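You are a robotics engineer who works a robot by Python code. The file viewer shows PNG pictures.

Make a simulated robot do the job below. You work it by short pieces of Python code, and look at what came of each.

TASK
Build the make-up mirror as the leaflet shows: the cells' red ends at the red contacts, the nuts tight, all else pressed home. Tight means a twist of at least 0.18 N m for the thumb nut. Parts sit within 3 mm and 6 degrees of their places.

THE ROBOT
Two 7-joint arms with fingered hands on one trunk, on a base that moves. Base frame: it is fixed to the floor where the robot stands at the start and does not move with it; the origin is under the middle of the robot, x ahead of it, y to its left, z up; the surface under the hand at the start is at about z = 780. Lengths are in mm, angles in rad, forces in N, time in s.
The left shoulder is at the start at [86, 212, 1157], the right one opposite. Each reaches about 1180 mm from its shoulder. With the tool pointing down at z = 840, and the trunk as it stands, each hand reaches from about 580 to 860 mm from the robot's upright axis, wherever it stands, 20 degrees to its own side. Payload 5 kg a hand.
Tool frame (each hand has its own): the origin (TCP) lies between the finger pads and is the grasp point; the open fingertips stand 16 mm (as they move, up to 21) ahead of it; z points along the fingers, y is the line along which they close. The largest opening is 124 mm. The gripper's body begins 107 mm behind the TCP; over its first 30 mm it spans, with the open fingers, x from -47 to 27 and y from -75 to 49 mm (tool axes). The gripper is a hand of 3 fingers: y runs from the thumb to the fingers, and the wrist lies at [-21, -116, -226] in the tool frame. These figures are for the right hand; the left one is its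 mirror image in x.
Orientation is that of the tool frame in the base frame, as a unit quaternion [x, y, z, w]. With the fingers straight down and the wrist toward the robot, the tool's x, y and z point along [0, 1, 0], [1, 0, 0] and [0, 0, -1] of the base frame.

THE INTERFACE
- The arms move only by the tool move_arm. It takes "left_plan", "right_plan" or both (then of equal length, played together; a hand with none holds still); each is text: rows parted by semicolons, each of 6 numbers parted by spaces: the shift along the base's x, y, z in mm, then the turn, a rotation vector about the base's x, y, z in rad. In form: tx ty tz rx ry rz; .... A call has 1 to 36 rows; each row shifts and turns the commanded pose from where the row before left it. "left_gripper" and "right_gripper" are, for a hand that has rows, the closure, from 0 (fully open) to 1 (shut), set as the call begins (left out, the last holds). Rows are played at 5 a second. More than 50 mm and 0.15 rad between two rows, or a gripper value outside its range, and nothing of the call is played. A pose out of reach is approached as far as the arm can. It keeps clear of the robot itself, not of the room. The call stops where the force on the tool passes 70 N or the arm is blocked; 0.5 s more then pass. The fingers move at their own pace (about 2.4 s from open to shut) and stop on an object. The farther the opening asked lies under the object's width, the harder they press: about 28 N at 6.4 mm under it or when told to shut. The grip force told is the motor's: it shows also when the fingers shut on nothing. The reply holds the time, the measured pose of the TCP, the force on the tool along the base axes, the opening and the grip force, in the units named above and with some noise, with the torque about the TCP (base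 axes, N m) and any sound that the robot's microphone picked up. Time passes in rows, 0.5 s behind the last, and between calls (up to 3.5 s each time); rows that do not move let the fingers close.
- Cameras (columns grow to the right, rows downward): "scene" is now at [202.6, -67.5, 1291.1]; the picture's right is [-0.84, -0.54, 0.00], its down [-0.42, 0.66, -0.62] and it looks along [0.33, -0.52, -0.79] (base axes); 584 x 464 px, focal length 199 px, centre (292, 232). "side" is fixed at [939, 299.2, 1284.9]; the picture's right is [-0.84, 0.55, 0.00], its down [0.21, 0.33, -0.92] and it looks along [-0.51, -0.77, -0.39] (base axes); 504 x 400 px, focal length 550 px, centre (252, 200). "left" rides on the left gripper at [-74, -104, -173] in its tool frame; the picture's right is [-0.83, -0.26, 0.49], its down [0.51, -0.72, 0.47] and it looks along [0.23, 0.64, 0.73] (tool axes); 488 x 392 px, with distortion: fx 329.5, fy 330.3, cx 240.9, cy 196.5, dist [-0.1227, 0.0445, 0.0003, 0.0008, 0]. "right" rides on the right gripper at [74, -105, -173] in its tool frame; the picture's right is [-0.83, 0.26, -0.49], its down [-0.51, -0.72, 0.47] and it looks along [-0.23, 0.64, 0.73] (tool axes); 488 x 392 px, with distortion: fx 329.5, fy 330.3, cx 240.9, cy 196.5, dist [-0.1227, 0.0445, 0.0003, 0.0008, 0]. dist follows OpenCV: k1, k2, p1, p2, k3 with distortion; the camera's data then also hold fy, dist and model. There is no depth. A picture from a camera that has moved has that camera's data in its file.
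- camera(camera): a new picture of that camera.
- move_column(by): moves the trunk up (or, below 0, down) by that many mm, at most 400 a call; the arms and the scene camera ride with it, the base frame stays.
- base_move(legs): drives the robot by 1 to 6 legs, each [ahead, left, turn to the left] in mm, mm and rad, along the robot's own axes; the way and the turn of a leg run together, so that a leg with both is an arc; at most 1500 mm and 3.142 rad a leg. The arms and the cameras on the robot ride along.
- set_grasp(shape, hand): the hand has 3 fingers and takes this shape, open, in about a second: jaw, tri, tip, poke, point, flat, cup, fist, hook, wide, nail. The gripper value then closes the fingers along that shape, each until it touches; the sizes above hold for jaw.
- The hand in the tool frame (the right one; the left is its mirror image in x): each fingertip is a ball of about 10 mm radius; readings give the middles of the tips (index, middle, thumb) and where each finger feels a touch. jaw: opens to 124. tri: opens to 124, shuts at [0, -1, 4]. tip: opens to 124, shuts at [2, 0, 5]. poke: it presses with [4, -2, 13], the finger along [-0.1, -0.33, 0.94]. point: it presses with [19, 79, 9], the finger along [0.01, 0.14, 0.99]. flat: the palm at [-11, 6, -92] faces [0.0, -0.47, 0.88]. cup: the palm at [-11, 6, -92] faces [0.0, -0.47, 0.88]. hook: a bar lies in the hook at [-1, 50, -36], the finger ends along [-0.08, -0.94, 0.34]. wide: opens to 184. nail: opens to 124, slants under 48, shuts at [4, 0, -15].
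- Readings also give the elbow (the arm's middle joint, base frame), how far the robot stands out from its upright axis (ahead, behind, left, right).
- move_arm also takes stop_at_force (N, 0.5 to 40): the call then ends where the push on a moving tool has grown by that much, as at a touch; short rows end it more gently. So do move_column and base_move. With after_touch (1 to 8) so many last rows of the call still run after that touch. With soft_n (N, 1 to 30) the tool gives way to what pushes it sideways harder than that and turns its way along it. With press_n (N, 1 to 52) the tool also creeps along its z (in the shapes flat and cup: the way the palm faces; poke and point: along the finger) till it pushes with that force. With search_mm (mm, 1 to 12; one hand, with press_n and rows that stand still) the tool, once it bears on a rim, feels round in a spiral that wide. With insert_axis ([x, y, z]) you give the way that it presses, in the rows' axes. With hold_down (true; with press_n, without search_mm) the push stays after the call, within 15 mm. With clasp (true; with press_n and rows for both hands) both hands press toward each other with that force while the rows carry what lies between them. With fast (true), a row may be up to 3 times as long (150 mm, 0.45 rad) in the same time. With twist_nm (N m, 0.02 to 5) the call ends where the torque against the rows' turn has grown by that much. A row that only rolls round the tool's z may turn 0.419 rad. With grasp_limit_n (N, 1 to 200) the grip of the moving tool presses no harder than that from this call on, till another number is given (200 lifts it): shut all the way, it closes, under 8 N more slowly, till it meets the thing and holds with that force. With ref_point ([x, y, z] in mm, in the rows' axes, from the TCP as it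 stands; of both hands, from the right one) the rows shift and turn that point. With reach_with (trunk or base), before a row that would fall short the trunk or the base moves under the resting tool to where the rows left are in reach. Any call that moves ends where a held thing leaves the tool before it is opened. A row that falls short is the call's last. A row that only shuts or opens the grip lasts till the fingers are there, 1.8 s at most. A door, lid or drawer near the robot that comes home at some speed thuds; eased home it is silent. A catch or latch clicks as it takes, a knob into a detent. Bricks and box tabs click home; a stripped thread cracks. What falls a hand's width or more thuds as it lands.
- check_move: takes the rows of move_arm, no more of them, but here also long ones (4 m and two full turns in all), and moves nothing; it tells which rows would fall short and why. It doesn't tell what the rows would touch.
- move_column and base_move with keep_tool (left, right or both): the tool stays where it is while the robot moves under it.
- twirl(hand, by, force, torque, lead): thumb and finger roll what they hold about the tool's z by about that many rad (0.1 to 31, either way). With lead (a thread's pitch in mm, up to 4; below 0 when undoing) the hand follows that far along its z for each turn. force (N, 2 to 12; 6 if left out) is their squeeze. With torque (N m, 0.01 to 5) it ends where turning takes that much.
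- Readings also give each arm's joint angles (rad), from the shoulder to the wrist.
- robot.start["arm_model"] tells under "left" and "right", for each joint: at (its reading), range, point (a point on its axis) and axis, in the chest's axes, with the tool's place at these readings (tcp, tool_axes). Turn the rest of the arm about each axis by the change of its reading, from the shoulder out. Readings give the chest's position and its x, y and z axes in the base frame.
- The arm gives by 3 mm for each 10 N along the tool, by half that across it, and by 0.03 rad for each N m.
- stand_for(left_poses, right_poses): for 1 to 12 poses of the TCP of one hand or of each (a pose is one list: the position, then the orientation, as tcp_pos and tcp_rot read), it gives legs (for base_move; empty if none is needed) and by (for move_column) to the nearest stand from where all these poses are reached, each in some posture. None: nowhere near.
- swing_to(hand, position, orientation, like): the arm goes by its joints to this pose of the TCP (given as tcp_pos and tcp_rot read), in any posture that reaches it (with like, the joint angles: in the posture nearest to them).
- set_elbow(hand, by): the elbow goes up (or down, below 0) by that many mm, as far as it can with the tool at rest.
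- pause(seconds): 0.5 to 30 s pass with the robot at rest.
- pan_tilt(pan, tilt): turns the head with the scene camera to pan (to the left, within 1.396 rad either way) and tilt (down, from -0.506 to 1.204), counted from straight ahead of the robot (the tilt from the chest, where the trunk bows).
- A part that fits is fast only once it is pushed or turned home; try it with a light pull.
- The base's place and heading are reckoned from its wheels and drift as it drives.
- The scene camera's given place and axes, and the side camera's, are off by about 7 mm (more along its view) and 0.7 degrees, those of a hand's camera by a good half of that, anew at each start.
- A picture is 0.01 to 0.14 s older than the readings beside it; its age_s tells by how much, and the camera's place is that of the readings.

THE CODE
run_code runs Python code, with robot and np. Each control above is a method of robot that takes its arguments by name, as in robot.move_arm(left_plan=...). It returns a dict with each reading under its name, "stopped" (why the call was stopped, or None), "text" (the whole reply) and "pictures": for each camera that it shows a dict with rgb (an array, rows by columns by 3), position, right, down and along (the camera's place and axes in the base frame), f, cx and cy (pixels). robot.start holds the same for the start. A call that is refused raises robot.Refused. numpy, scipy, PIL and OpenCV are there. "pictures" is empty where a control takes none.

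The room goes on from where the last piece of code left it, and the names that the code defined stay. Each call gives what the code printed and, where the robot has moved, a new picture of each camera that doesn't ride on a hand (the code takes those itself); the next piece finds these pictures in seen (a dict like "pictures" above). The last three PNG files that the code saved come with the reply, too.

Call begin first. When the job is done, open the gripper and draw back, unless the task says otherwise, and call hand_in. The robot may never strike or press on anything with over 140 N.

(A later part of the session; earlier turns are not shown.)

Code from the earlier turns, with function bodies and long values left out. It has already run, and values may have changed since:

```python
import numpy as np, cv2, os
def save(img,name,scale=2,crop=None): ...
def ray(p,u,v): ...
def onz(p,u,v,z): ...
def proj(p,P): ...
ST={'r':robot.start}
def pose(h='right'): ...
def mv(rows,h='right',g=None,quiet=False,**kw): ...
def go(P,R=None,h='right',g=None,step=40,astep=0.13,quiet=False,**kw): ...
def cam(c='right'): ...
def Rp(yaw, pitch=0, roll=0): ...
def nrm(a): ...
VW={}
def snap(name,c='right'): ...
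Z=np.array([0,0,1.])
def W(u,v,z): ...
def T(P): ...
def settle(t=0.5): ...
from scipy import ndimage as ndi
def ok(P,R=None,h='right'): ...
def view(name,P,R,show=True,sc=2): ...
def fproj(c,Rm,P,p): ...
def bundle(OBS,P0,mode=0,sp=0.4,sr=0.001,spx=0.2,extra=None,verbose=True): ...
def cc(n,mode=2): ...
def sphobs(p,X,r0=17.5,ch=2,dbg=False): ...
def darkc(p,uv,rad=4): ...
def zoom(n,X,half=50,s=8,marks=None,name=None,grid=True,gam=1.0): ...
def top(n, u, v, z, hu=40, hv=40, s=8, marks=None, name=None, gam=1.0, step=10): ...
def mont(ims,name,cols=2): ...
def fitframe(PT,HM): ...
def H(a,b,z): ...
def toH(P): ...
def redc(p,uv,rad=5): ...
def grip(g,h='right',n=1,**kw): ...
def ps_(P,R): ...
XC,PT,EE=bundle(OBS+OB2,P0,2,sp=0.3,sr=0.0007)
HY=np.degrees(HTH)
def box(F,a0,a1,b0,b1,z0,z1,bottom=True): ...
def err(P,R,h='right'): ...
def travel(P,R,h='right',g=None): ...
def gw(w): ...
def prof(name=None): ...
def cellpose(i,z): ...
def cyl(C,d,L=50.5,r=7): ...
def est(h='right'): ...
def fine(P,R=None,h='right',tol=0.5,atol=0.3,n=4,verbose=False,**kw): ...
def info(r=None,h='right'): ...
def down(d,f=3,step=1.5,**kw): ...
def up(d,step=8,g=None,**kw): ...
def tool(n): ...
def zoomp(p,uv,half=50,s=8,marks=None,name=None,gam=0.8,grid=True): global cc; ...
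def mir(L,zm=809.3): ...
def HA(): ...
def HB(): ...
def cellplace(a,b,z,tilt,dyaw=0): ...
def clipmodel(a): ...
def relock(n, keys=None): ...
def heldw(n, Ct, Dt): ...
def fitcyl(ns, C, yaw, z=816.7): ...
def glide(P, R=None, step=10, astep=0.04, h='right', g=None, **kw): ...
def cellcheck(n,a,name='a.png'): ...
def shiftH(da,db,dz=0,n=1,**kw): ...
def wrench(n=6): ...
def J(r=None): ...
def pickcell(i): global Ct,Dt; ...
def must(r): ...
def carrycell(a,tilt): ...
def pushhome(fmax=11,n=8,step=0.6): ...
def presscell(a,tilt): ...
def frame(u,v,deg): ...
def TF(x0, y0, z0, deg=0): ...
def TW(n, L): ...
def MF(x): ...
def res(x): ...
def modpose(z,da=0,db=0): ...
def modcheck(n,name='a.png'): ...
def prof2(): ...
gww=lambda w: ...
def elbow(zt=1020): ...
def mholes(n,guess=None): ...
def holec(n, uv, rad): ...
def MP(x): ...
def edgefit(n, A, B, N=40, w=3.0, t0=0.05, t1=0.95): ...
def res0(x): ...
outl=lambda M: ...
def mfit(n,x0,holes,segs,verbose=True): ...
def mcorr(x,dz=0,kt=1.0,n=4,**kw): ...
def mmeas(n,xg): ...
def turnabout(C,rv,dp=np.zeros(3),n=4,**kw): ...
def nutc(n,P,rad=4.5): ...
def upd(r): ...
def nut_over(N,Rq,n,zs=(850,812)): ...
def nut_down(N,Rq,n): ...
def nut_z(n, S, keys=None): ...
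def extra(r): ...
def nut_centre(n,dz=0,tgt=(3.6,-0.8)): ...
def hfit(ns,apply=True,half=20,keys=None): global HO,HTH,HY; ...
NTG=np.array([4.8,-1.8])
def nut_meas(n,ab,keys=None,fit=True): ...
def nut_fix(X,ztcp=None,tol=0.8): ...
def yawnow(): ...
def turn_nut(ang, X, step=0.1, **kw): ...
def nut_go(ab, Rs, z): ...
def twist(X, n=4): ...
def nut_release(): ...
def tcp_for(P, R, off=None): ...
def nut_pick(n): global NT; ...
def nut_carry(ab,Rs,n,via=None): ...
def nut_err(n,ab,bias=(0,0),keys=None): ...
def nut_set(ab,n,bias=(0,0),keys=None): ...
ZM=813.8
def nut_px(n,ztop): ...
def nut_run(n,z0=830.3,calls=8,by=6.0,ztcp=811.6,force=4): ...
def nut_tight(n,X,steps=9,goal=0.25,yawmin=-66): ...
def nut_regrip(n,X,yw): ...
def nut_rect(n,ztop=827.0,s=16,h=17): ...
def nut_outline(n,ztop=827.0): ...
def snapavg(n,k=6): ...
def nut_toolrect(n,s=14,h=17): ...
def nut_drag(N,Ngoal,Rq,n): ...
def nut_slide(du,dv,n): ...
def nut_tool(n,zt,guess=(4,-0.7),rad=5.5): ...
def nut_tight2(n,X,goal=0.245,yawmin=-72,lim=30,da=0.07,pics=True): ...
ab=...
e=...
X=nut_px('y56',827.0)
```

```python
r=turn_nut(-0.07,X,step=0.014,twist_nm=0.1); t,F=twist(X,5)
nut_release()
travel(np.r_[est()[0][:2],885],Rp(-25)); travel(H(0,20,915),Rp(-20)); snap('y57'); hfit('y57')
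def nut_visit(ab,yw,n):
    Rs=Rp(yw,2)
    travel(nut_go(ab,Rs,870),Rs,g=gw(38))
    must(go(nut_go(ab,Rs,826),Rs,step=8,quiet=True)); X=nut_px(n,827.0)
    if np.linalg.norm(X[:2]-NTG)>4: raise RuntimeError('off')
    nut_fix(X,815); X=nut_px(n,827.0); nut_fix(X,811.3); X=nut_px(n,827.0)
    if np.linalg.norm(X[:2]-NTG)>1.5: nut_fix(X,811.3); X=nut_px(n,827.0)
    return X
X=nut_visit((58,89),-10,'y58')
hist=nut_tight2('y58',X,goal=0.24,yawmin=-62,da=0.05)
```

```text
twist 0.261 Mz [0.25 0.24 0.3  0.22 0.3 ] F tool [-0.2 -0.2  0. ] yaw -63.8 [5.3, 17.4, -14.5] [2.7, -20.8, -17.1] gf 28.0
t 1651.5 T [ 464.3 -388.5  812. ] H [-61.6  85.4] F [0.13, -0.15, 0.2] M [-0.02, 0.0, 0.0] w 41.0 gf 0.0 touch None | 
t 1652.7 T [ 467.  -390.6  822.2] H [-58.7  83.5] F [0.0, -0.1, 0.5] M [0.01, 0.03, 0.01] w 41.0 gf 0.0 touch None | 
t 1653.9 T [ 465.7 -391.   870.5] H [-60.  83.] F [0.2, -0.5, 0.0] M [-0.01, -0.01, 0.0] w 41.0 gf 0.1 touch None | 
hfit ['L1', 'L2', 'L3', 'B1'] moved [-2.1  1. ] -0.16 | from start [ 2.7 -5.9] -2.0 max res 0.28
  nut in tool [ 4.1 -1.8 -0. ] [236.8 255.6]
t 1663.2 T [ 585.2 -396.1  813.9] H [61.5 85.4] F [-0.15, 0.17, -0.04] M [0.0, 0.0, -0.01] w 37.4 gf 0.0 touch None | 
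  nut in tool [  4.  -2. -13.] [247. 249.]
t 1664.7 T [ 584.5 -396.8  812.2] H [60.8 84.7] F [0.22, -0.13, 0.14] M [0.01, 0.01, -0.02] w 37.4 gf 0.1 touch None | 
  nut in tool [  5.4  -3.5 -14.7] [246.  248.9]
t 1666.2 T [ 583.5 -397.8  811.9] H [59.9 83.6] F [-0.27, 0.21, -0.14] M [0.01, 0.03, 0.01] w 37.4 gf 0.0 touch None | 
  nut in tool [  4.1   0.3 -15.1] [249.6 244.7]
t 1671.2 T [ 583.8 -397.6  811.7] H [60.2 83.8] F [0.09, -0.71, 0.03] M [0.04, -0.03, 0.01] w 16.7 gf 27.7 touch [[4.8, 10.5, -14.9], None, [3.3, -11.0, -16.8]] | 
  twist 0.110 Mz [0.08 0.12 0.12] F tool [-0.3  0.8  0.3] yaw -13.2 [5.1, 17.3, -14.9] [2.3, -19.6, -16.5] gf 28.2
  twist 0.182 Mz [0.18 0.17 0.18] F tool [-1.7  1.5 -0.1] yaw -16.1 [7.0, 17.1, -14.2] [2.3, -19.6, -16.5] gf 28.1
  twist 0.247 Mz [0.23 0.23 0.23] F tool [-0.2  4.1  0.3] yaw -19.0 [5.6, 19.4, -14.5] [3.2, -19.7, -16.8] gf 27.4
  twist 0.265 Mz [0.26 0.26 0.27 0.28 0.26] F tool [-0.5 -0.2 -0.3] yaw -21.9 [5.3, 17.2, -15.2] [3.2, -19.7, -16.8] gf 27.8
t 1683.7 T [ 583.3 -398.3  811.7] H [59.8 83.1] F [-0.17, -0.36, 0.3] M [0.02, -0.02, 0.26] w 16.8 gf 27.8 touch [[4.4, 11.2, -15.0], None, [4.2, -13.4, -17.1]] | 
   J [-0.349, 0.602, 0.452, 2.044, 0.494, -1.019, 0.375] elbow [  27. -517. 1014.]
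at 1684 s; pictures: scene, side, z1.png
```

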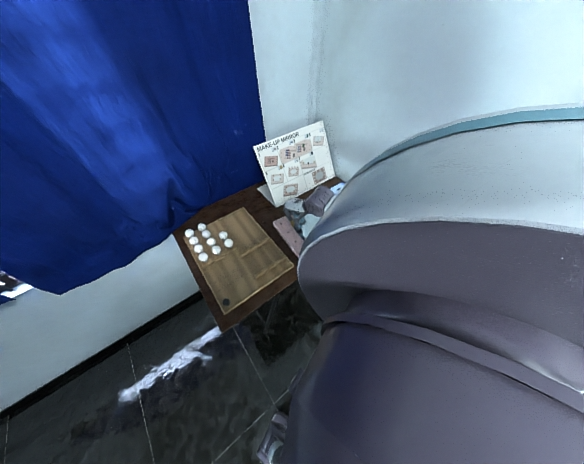

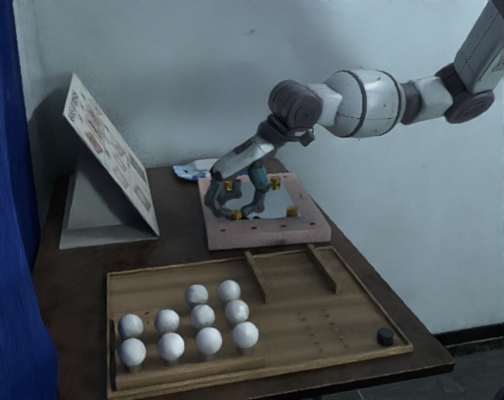

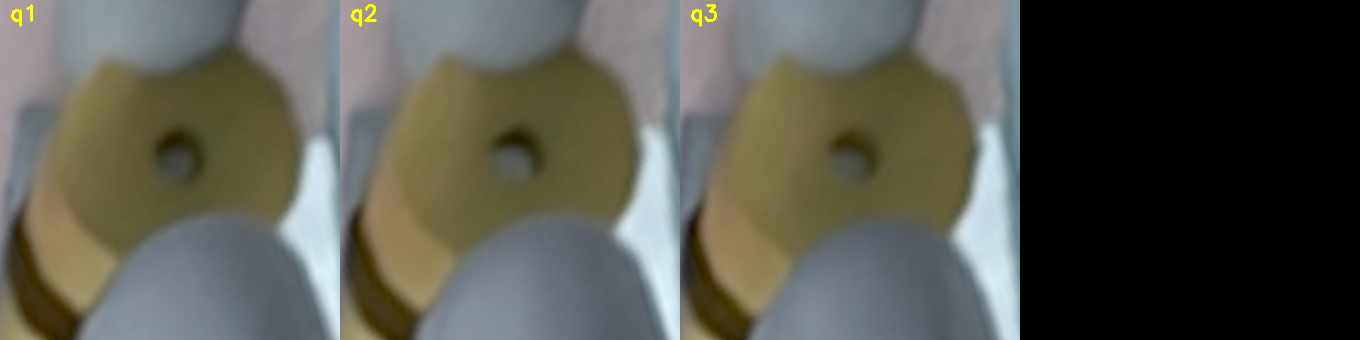

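```python
nut_release()
travel(H(0,20,915),Rp(-20)); snap('y59'); hfit('y59')
r=upd(robot.set_grasp(shape='tri',hand='right'))
for w in (50,42,34,28):
    grip(gw(w),n=1); r=settle(); print(w,r['right_grip_width'],r['right_fingertips'])
grip(gw(44))
p=cam('side'); a=zoomp(p,(262,130),half=50,s=8)
view('y60',H(-70,-70,880),Rp(-25),show=False); hfit('y60',apply=False); snapavg('y60')
b=zoom('y60',H(-97.5,0,817),half=25,s=16,gam=0.7,marks=cyl(H(-97.5,0,816),Z,12.6,3.5))
mont([a,b],'z1.png')
view('y61',W(615,-640,900),Rp(-40),show=False); snapavg('y61'); save(VW['y61']['rgb'],'w.png',3); J()
```

```text
t 1685.2 T [ 583.2 -397.   810.3] H [59.6 84.5] F [-0.06, -0.3, 0.52] M [0.04, 0.01, 0.0] w 41.0 gf 0.1 touch None | 
t 1686.5 T [ 583.  -397.4  821.5] H [59.4 84. ] F [-0.5, 0.3, -0.1] M [0.02, 0.04, 0.04] w 40.6 gf 0.0 touch None | 
t 1687.8 T [ 582.2 -396.1  870.4] H [58.5 85.3] F [1.0, 0.3, -0.5] M [-0.02, 0.0, -0.01] w 40.6 gf 0.1 touch None | 
hfit ['L1', 'L2', 'L3', 'B1'] moved [ 1.  -1.5] 0.15 | from start [ 3.6 -7.4] -1.85 max res 0.28
50 50.5 [[12.1, 35.6, 5.4], [-13.1, 34.9, 5.1], [-0.4, -36.0, 3.0]]
42 43.1 [[11.6, 31.1, 4.5], [-11.8, 30.9, 4.8], [0.0, -32.6, 2.5]]
34 34.2 [[11.9, 25.7, 4.4], [-12.5, 27.9, 5.0], [-0.3, -27.9, 3.9]]
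28 27.1 [[13.3, 24.1, 5.0], [-11.7, 22.5, 5.3], [-0.3, -24.6, 4.2]]
y60 [ 445.1 -546.   878.5] elbow [-115. -533. 1095.] None
hfit ['L2', 'L3', 'B1', 'B2'] moved [-2.3  0.2] -0.13 | from start [ 1.4 -7.2] -1.98 max res 0.54
y61 [ 616.2 -639.3  900.4] elbow [  57. -580. 1084.] None
   J [-0.401, 0.777, 0.813, 1.78, 0.742, -1.108, 0.363] elbow [  57. -580. 1084.]
at 1703 s; pictures: scene, side, z1.png, w.png
```

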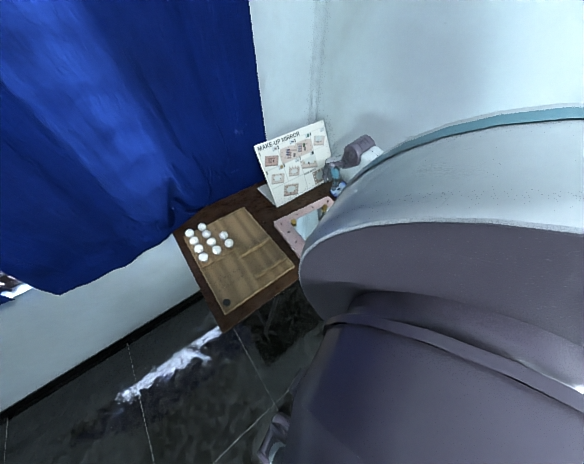

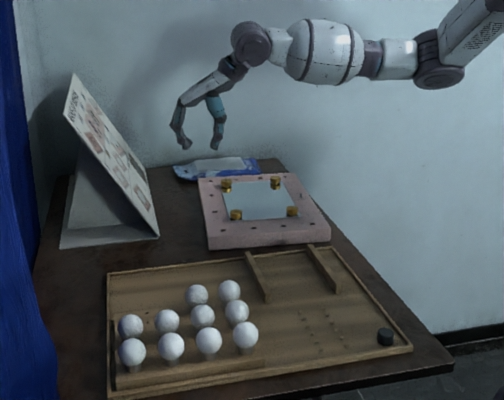

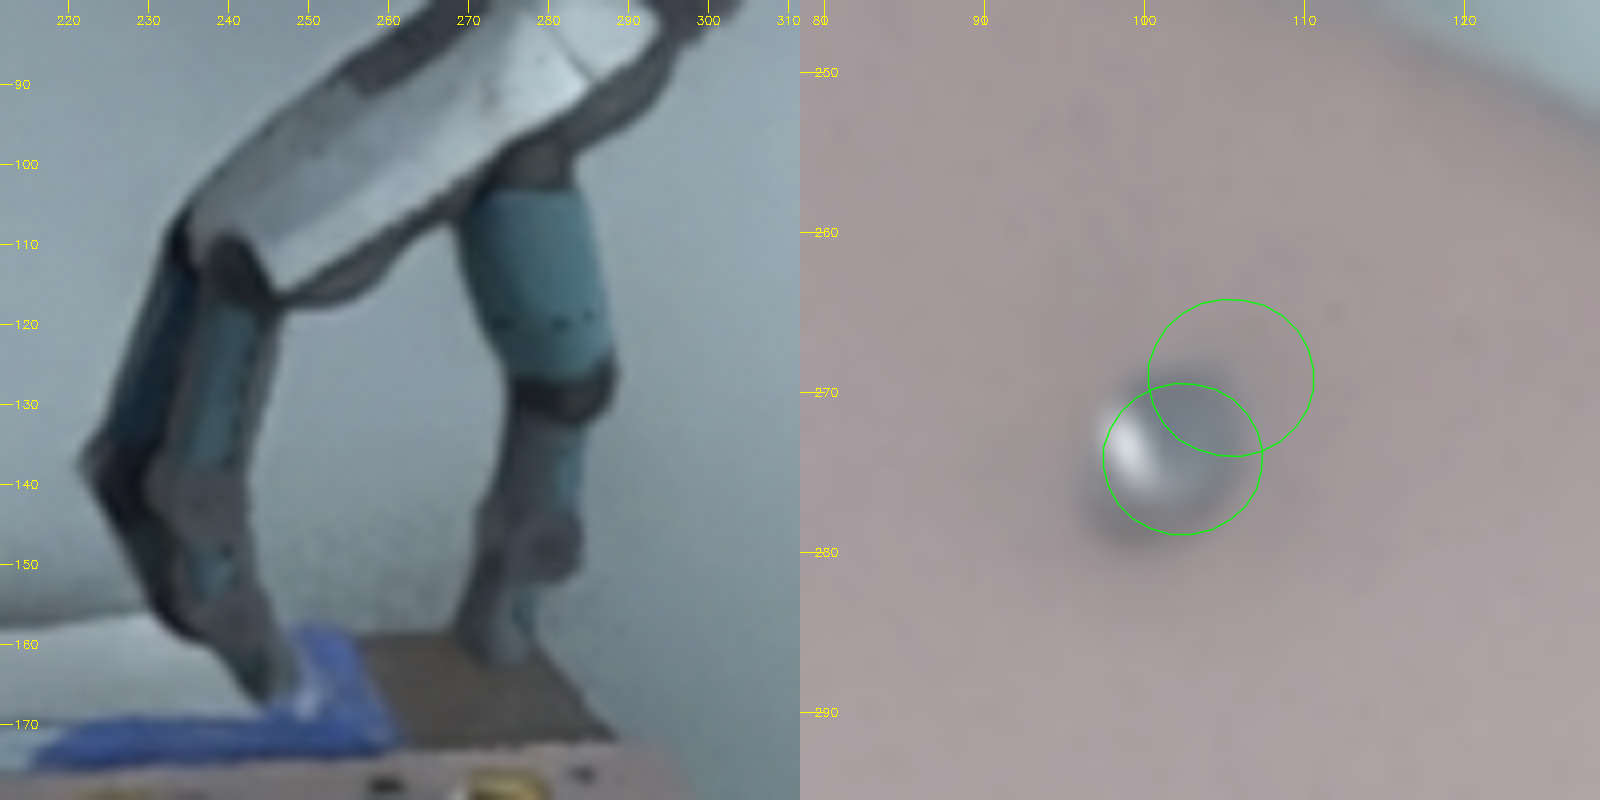

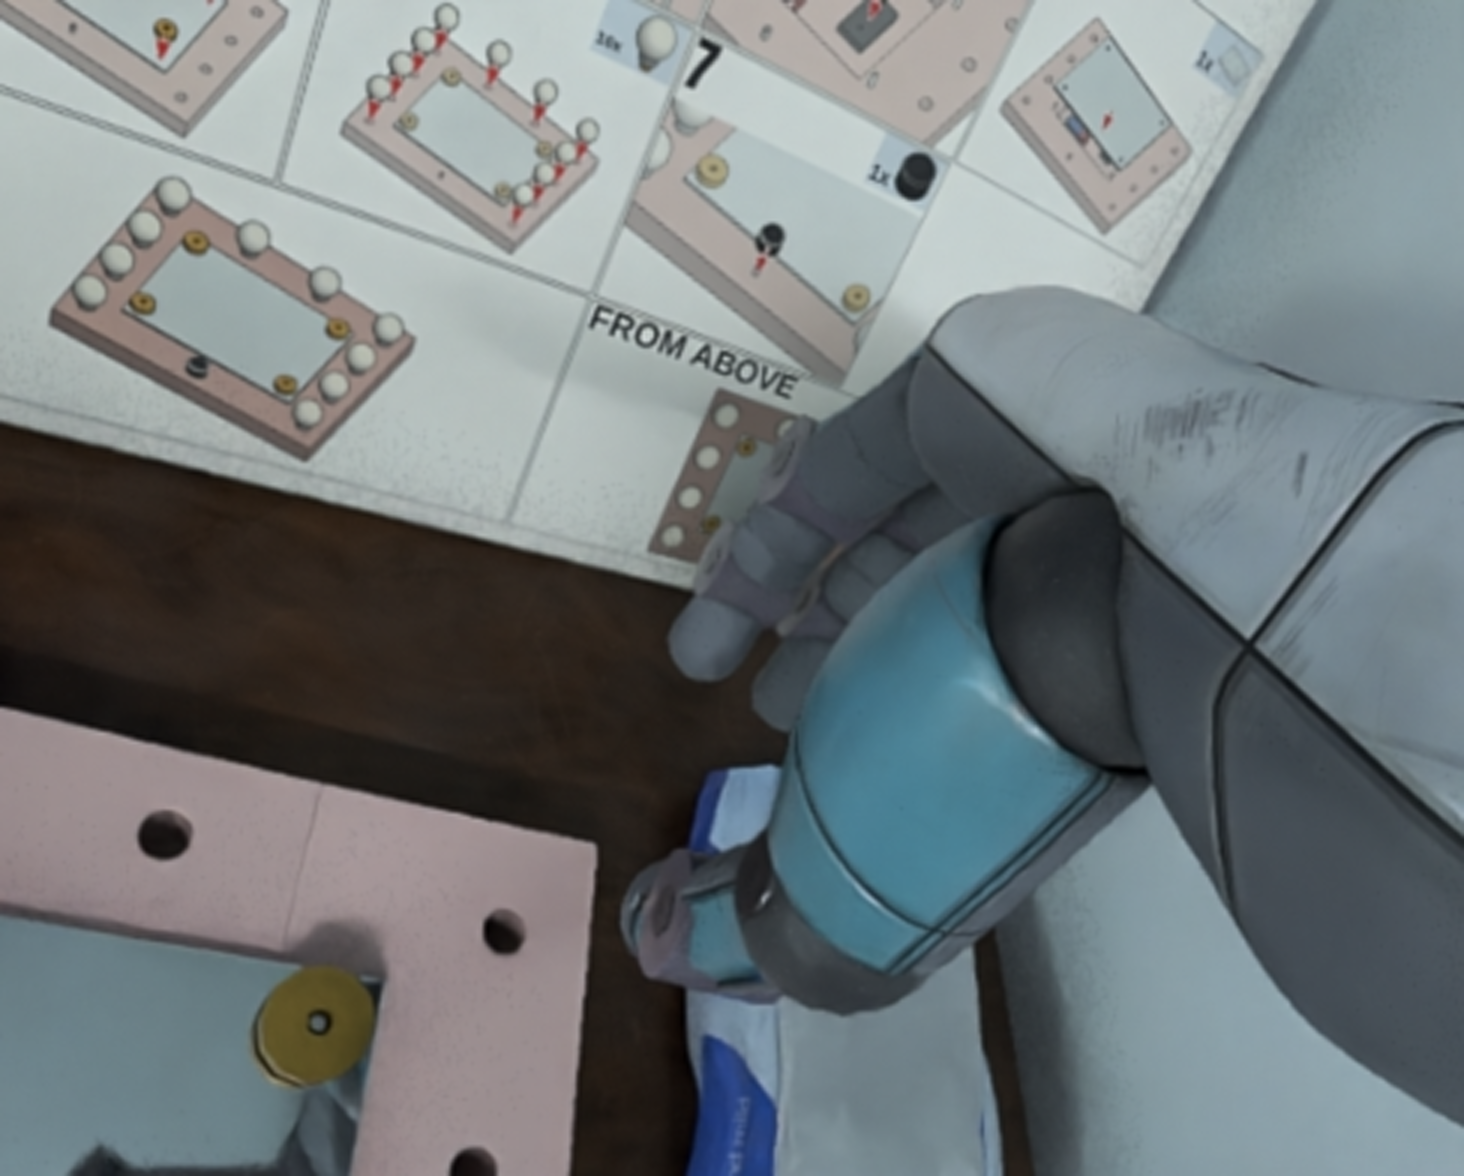

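```python
BT=np.array([0,1.1,5.5])   # the bulb's centre in the tool frame
def sphfit(p,X,r0=17.2,w=3.5,minn=22,free=False,it=2):
    c=np.array(p['position']); X=np.array(X,float); img=p['rgb'].astype(np.float32).sum(2)/3
    for k in range(it):
        d=X-c; L=np.linalg.norm(d); d/=L; e1=nrm(np.cross(d,[0.3,0.2,1]));e2=np.cross(d,e1)
        ang=np.arange(0,2*np.pi,np.pi/45); rs=np.arange(r0-w,r0+w,0.1)
        P=X+rs[None,:,None]*(np.cos(ang)[:,None,None]*e1+np.sin(ang)[:,None,None]*e2)
        q=proj(p,P.reshape(-1,3)).reshape(len(ang),len(rs),2).astype(np.float32)
        I=cv2.remap(p['rgb'].astype(np.float32),q[...,0],q[...,1],cv2.INTER_CUBIC)
        G=np.linalg.norm(np.gradient(ndi.gaussian_filter1d(I,4,axis=1),axis=1),axis=2); j=G.argmax(1); good=(G.max(1)>1.2)&(j>3)&(j<len(rs)-4)
        a=ang[good]; rr=rs[j[good]]-r0; A=np.c_[np.cos(a),np.sin(a)]; best=None
        if len(a)<minn: return None
        for i1 in range(0,len(a),2):
            for i2 in range(i1+6,len(a),3):
                M=A[[i1,i2]]
                if abs(np.linalg.det(M))<0.4: continue
                s=np.linalg.solve(M,rr[[i1,i2]]); sc=np.exp(-((rr-A@s)/0.3)**2).sum()
                if best is None or sc>best[0]: best=(sc,s)
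        if best is None: return None
        s=best[1]
        for _ in range(5):
            wt=np.exp(-((rr-A@s)/0.4)**2/2); s=np.linalg.lstsq(A*wt[:,None],rr*wt,rcond=None)[0]
        inl=np.abs(rr-A@s)<0.4; rad=np.linalg.lstsq(np.c_[A,np.ones(len(a))][inl],rr[inl],rcond=None)[0][2]+r0
        X=X+s[0]*e1+s[1]*e2; w=2.0
    if inl.sum()<minn: return None
    return proj(p,X)[0],int(inl.sum()),rad
def circ(p,X,r=17.2):
    d=nrm(X-np.array(p['position'])); return [cyl(X,d,0.01,r)[0]]
def bulb_tool(n,zt,guess=None):
    q=tool(n); g=np.r_[BT[:2] if guess is None else guess[:2],zt]; o=sphfit(q,g)
    if o is None: print('  no sphere'); return None
    X=onz(q,*o[0],zt); print('  bulb in tool',X.round(1),'inliers',o[1],'r %.2f'%o[2]); return X
def over(P,R,z,off=None):
    off=BT if off is None else off
    Q=np.array(P,float)-R.apply(off); Q[2]=z; return Q
travel(W(580,-560,930),Rp(-25)); travel(W(620,-280,930),Rp(0)); J()
Rb=Rp(28); B=PT['a3']
travel(over(PT['b1'],Rb,915),Rb); J(); snap('b0'); save(VW['b0']['rgb'],'w.png',2)
print(ok(over(B,Rb,880),Rb),ok(over(B,Rb,830),Rb))
top('b0',850,0,800,hu=110,hv=110,s=4,gam=0.7,step=20,name='z1.png');
```

```text
J [-0.197, 0.93, 0.305, 2.171, 0.778, -1.143, 0.347] elbow [ 157. -586. 1092.]
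   J [0.506, 0.794, -0.333, 1.915, 0.881, -1.208, 0.005] elbow [ 331. -459. 1043.]
True True
at 1710 s; pictures: scene, side, w.png, z1.png
```

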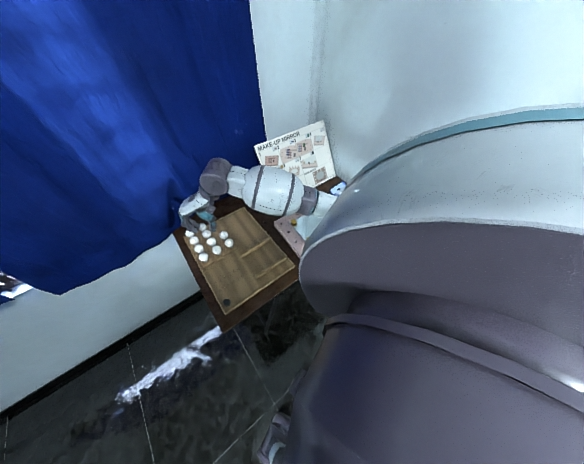

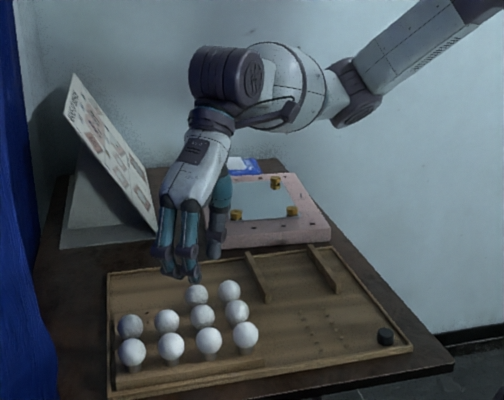

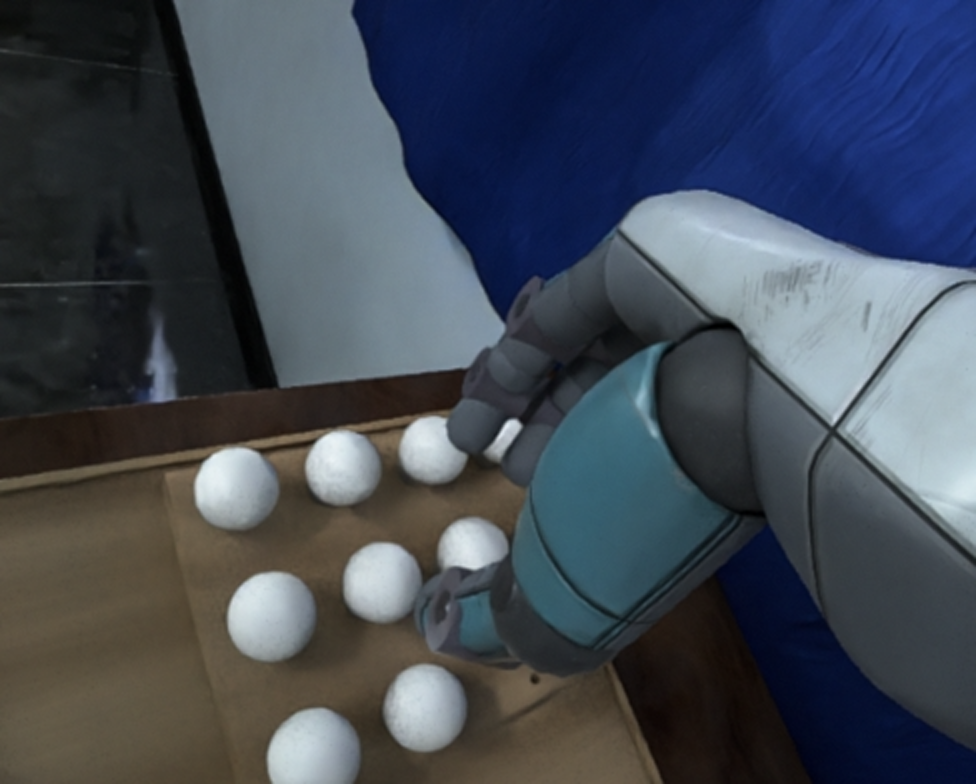

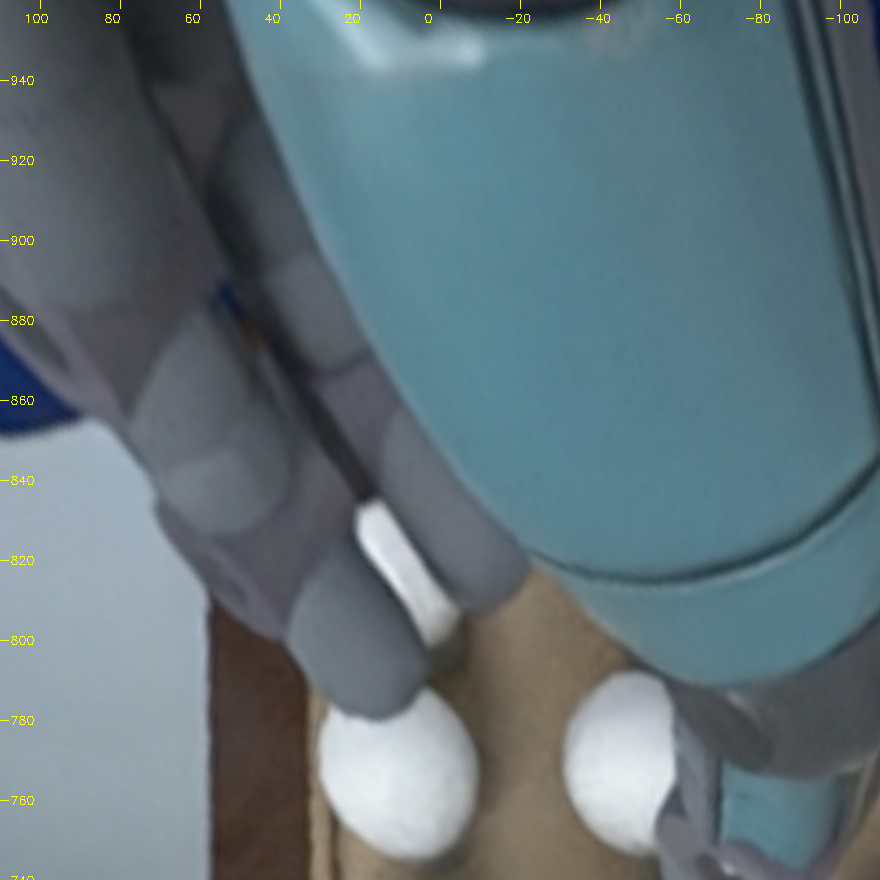

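```python
ps=cam('side')
for uv in [(52,385),(45,340),(34,285),(40,220),(30,150),(18,60)]:
    o,d=ray(ps,*uv); t=(30-T(o)[1])/(T(o+d)[1]-T(o)[1]); print(uv,T(o+t*d).round(0))
travel(over(B,Rb,880),Rb,g=gw(43)); info(); J()
snap('b1'); X=bulb_tool('b1',est()[0][2]-825.2)
q=tool('b1'); zoomp(q,(215,265),half=70,s=7,marks=circ(q,X if X is not None else np.r_[BT[:2],55]),name='z1.png');
```

```text
(52, 385) [895.  30. 815.]
(45, 340) [894.  30. 882.]
(34, 285) [895.  30. 957.]
(40, 220) [ 878.   30. 1036.]
(30, 150) [ 876.   30. 1114.]
(18, 60) [ 874.   30. 1204.]
t 1711.3 T [799.6   2.3 880.2] H [247.1 499. ] F [-0.15, 0.15, 0.43] M [0.03, -0.04, 0.02] w 42.9 gf 0.2 touch None | 
   J [0.717, 0.628, -0.445, 1.578, 0.846, -1.159, -0.127] elbow [ 395. -367. 1029.]
  bulb in tool [-0.6  2.3 55.9] inliers 69 r 17.19
at 1711 s; pictures: scene, side, z1.png
```

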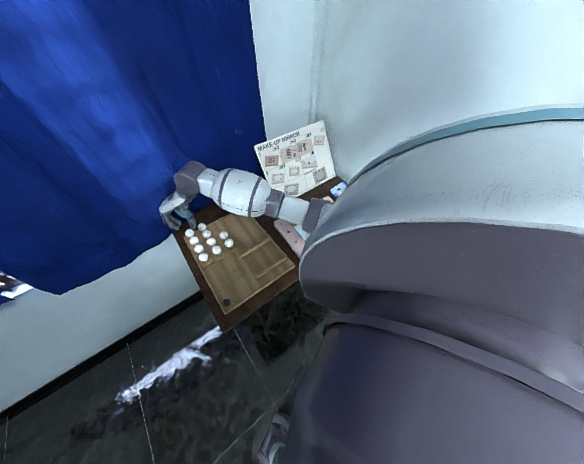

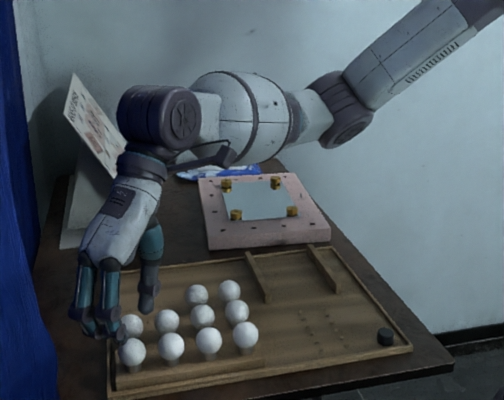

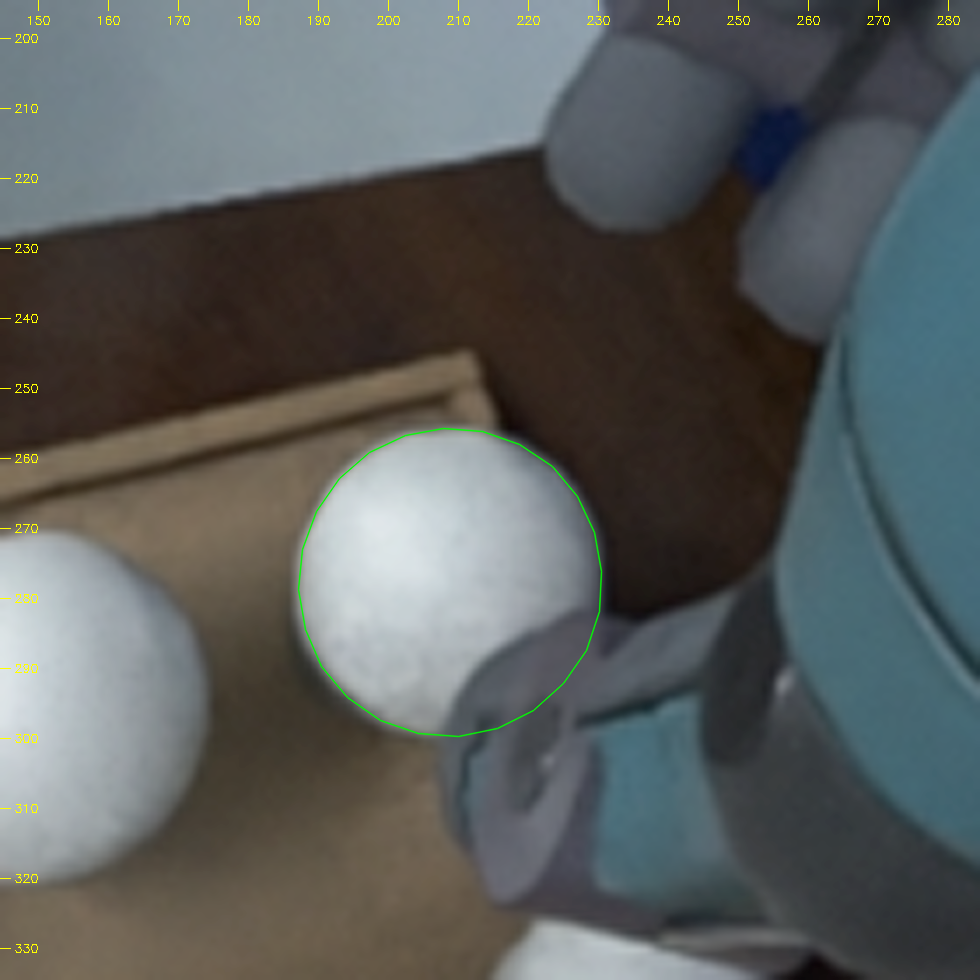

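```python
def bulb_fix(X,ztcp,step=5,f=3.5):
    e=X[:2]-BT[:2]; d=pose()[1].apply([e[0],e[1],0]); d[2]=ztcp-est()[0][2]
    k=max(2,int(np.linalg.norm(d)/step)+1); r=mv([list(d/k)+[0,0,0]]*k+[[0]*6]*2,quiet=True,stop_at_force=f); must(r); return r
def bulb_see(n,zc=825.2):
    settle(); snap(n); X=bulb_tool(n,est()[0][2]-zc)
    if X is None or np.linalg.norm(X[:2]-BT[:2])>4.5: raise RuntimeError('bulb not where expected')
    return X
def bulb_down(X,n):
    bulb_fix(X,856,step=8); X=bulb_see(n)
    bulb_fix(X,837); X=bulb_see(n)
    bulb_fix(X,831,step=2); X=bulb_see(n)
    if np.linalg.norm(X[:2]-BT[:2])>1.4: bulb_fix(X,831,step=2); X=bulb_see(n)
    info(); return X
X=bulb_down(X,'b2')
q=tool('b2'); zoomp(q,(230,255),half=60,s=7,marks=circ(q,X),name='z1.png')
p=cam('side'); zoomp(p,(135,335),half=55,s=8,name='z2.png');
```

```text
bulb in tool [-1.5  0.2 28.1] inliers 63 r 17.19
  bulb in tool [-0.3  1.4 13.1] inliers 59 r 17.21
  bulb in tool [-0.1  0.7  6.1] inliers 58 r 17.20
t 1717.2 T [800.7   2.6 831. ] H [248.1 499.4] F [0.43, -0.03, -0.08] M [-0.03, -0.02, 0.01] w 42.9 gf 0.2 touch None |
at 1717 s; pictures: scene, side, z1.png, z2.png
```

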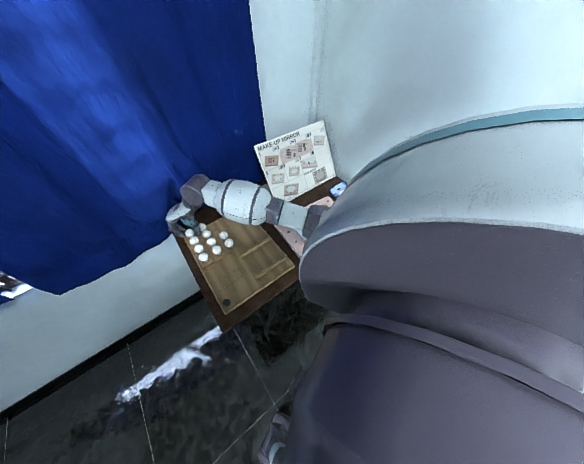

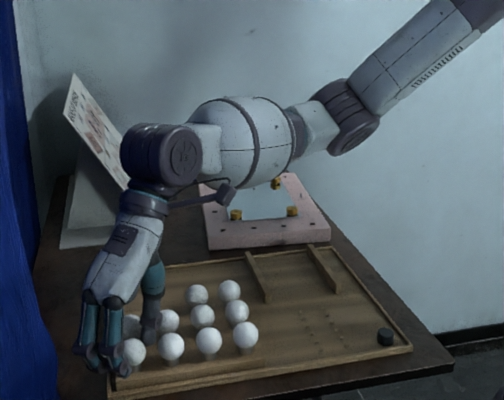

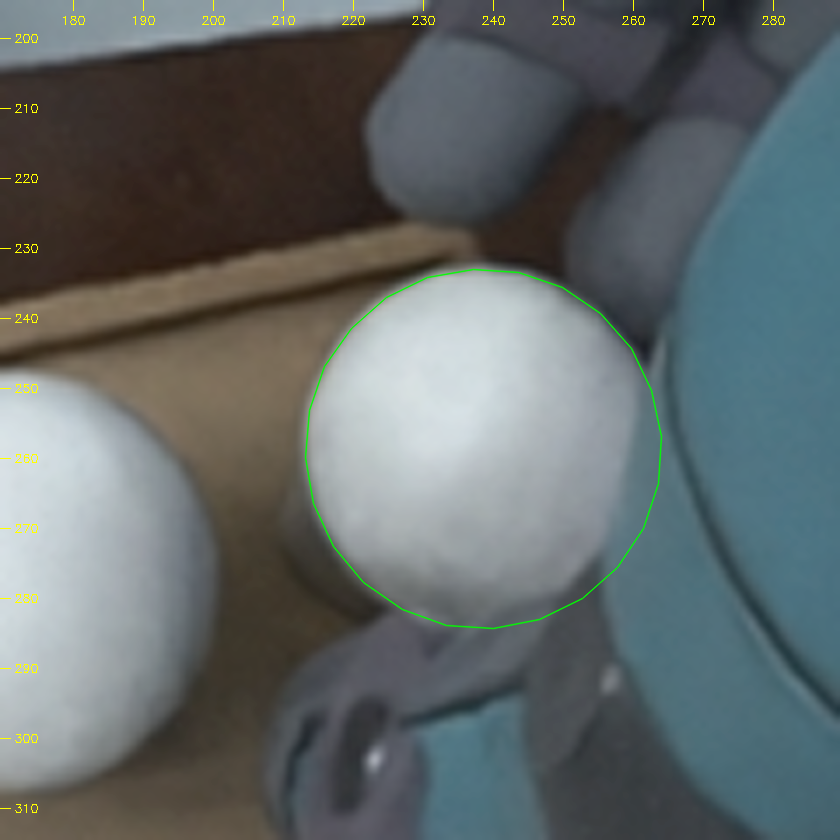

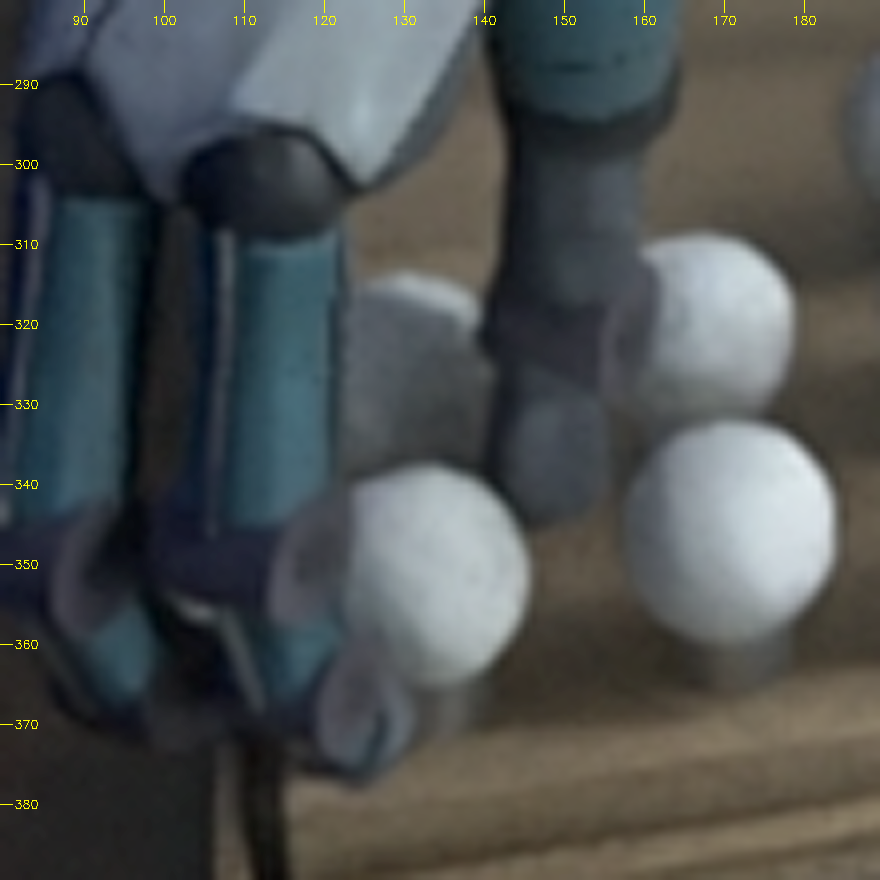

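```python
def bulb_grab(n,lim=7):
    global BX
    r=grip(1.0,n=6,grasp_limit_n=lim)
    for i in range(3):
        if r['right_grip_force']>lim-1.5: break
        r=grip(1.0,n=4)
    info(r); snap(n); X=bulb_tool(n,est()[0][2]-825.2)
    if r['right_grip_width']<20 or X is None: raise RuntimeError('grip')
    r=up(21,step=3,stop_at_force=6); must(r); settle(); info()
    snap(n+'b'); BX=bulb_tool(n+'b',X[2]); return BX
BX=bulb_grab('b3'); print(ST['r']['right_fingertips'])
must(glide(np.r_[est()[0][:2],905],step=9))
snap('b4'); q=tool('b4'); X=bulb_tool('b4',BX[2]); zoomp(q,(230,255),half=50,s=8,marks=circ(q,X),name='z1.png')
p=cam('side'); zoomp(p,(130,320),half=60,s=8,name='z2.png');
```

```text
t 1721.8 T [800.7   2.6 831.1] H [248.1 499.4] F [-0.06, -0.08, 0.08] M [0.02, 0.0, 0.05] w 27.1 gf 4.3 touch [[7.9, 15.0, 6.3], [-9.0, 15.0, 6.4], [-0.5, -16.1, 6.0]] | 
  bulb in tool [-0.3  0.8  6.2] inliers 43 r 17.02
t 1723.6 T [800.5   2.1 851. ] H [247.9 498.8] F [0.6, -0.4, -0.4] M [0.01, -0.01, 0.01] w 27.1 gf 5.0 touch [[7.9, 15.9, 6.2], [-8.8, 15.1, 6.3], [0.1, -16.8, 5.6]] | 
t 1724.1 T [800.5   2.1 850.9] H [247.9 498.8] F [0.1, 0.48, -0.25] M [-0.01, -0.02, 0.0] w 27.1 gf 5.0 touch [[7.7, 15.1, 6.4], [-8.8, 15.1, 6.3], [-0.7, -16.8, 5.4]] | 
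  bulb in tool [-0.3  0.7  6.2] inliers 44 r 17.12
[[11.6, 22.1, 4.8], [-12.2, 22.8, 4.9], [-0.6, -26.5, 3.9]]
t 1726.0 T [800.3   2.8 905.6] H [247.8 499.5] F [0.0, -0.8, 0.5] M [0.0, -0.01, -0.01] w 26.5 gf 5.2 touch [[7.2, 15.0, 5.9], [-8.9, 14.8, 6.4], [-0.6, -17.5, 6.1]] | 
  bulb in tool [0.2 0.3 6.2] inliers 50 r 17.17
at 1726 s; pictures: scene, side, z1.png, z2.png
```

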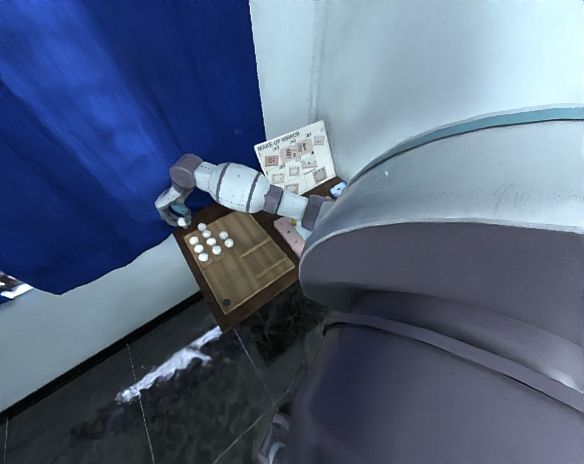

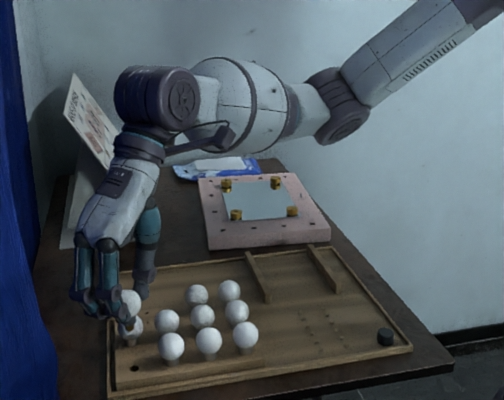

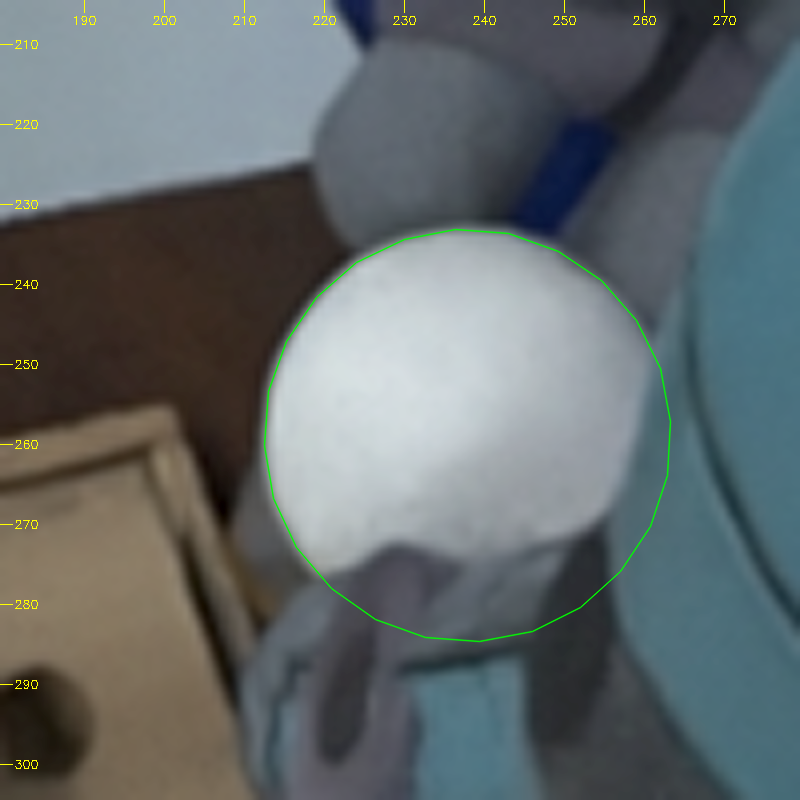

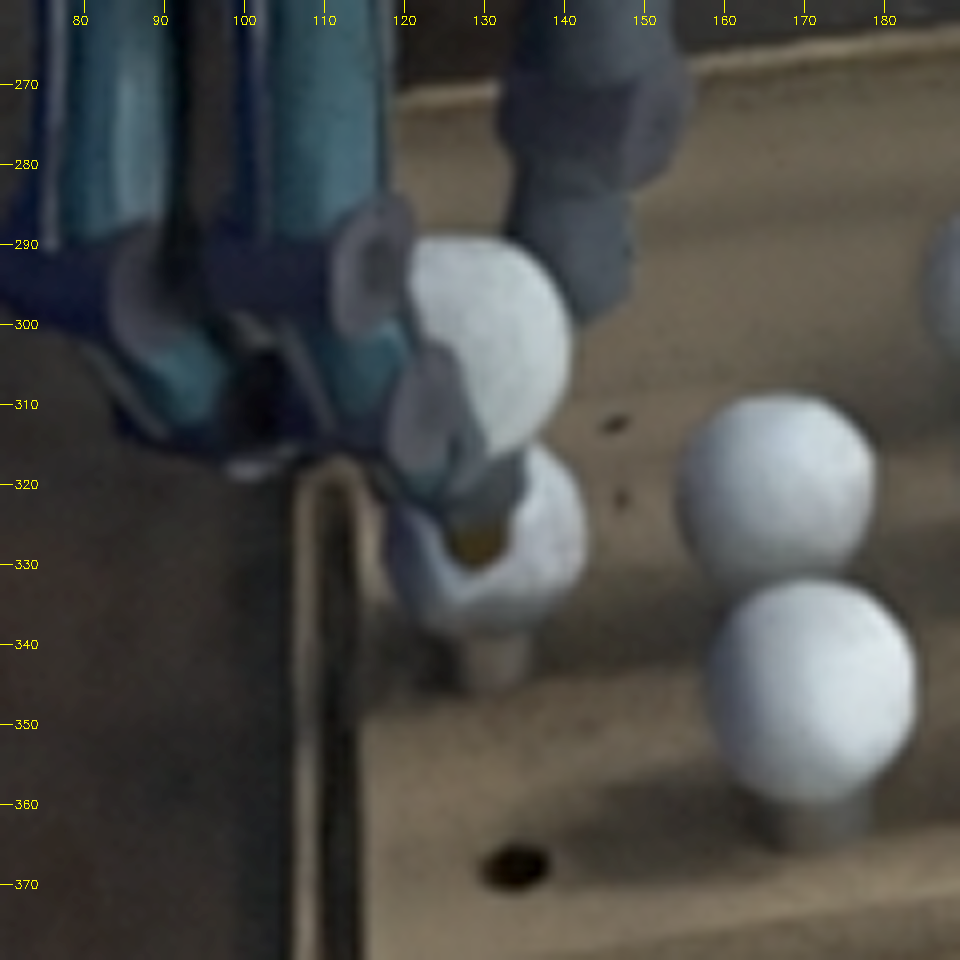

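```python
Rh=Rp(HY)
must(glide(W(640,-250,910),Rp(0),step=14)); J()
must(glide(H(10,-20,905),Rh,step=14)); J()
must(glide(H(10,-20,885),Rh,step=8)); settle()
snapavg('b5',4); hfit('b5',apply=False); relock('b5'); X=bulb_tool('b5',BX[2])
L=TW('b5',cyl(X+[0,0,38],Z,0.01,5)[:1]+cyl(X+[0,0,26],Z,0.01,9)[:1]+[X+[0,0,38]])
zoom('b5',(205,275),half=60,s=8,marks=mir(L,ZM)+L,name='z1.png',gam=0.7); save(VW['b5']['rgb'],'w.png',2)
p=cam('side'); zoomp(p,(255,160),half=40,s=10,name='z2.png');
```

```text
t 1731.2 T [ 639.6 -250.2  910.8] H [104.8 236. ] F [0.4, -0.5, -0.1] M [0.02, 0.02, 0.02] w 26.5 gf 5.4 touch [[8.3, 15.8, 5.7], [-9.0, 15.2, 7.2], [0.4, -16.6, 5.5]] | 
   J [-0.086, 0.951, 0.148, 2.128, 0.716, -1.121, 0.412] elbow [ 185. -573. 1089.]
t 1735.9 T [ 529.  -497.8  904.5] H [ 11.6 -18.6] F [-0.2, -0.8, -0.4] M [-0.02, 0.02, -0.01] w 26.4 gf 5.2 touch [[8.0, 15.8, 6.7], [-8.8, 14.6, 6.1], [0.0, -16.8, 6.1]] | 
   J [-0.621, 0.681, 0.805, 2.136, 0.796, -1.061, 0.316] elbow [ -28. -578. 1099.]
t 1737.3 T [ 526.3 -498.9  883.6] H [  9.  -19.9] F [-0.5, 0.3, -0.4] M [0.03, -0.03, 0.02] w 26.4 gf 5.1 touch [[7.9, 14.0, 6.6], [-9.5, 14.4, 7.2], [0.3, -17.6, 6.3]] | 
hfit ['L2', 'L3', 'B1'] moved [-1.  0.] -0.13 | from start [ 2.6 -7.4] -1.97 max res 0.09
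relock b5 ['L2', 'L3', 'B1'] shift [0.55 0.1  0.28] rot mrad [-0.2 -0.2  0.2] rms 0.08
  bulb in tool [-1.4 -0.   6.2] inliers 33 r 17.27
at 1738 s; pictures: scene, side, z1.png, w.png, z2.png
```

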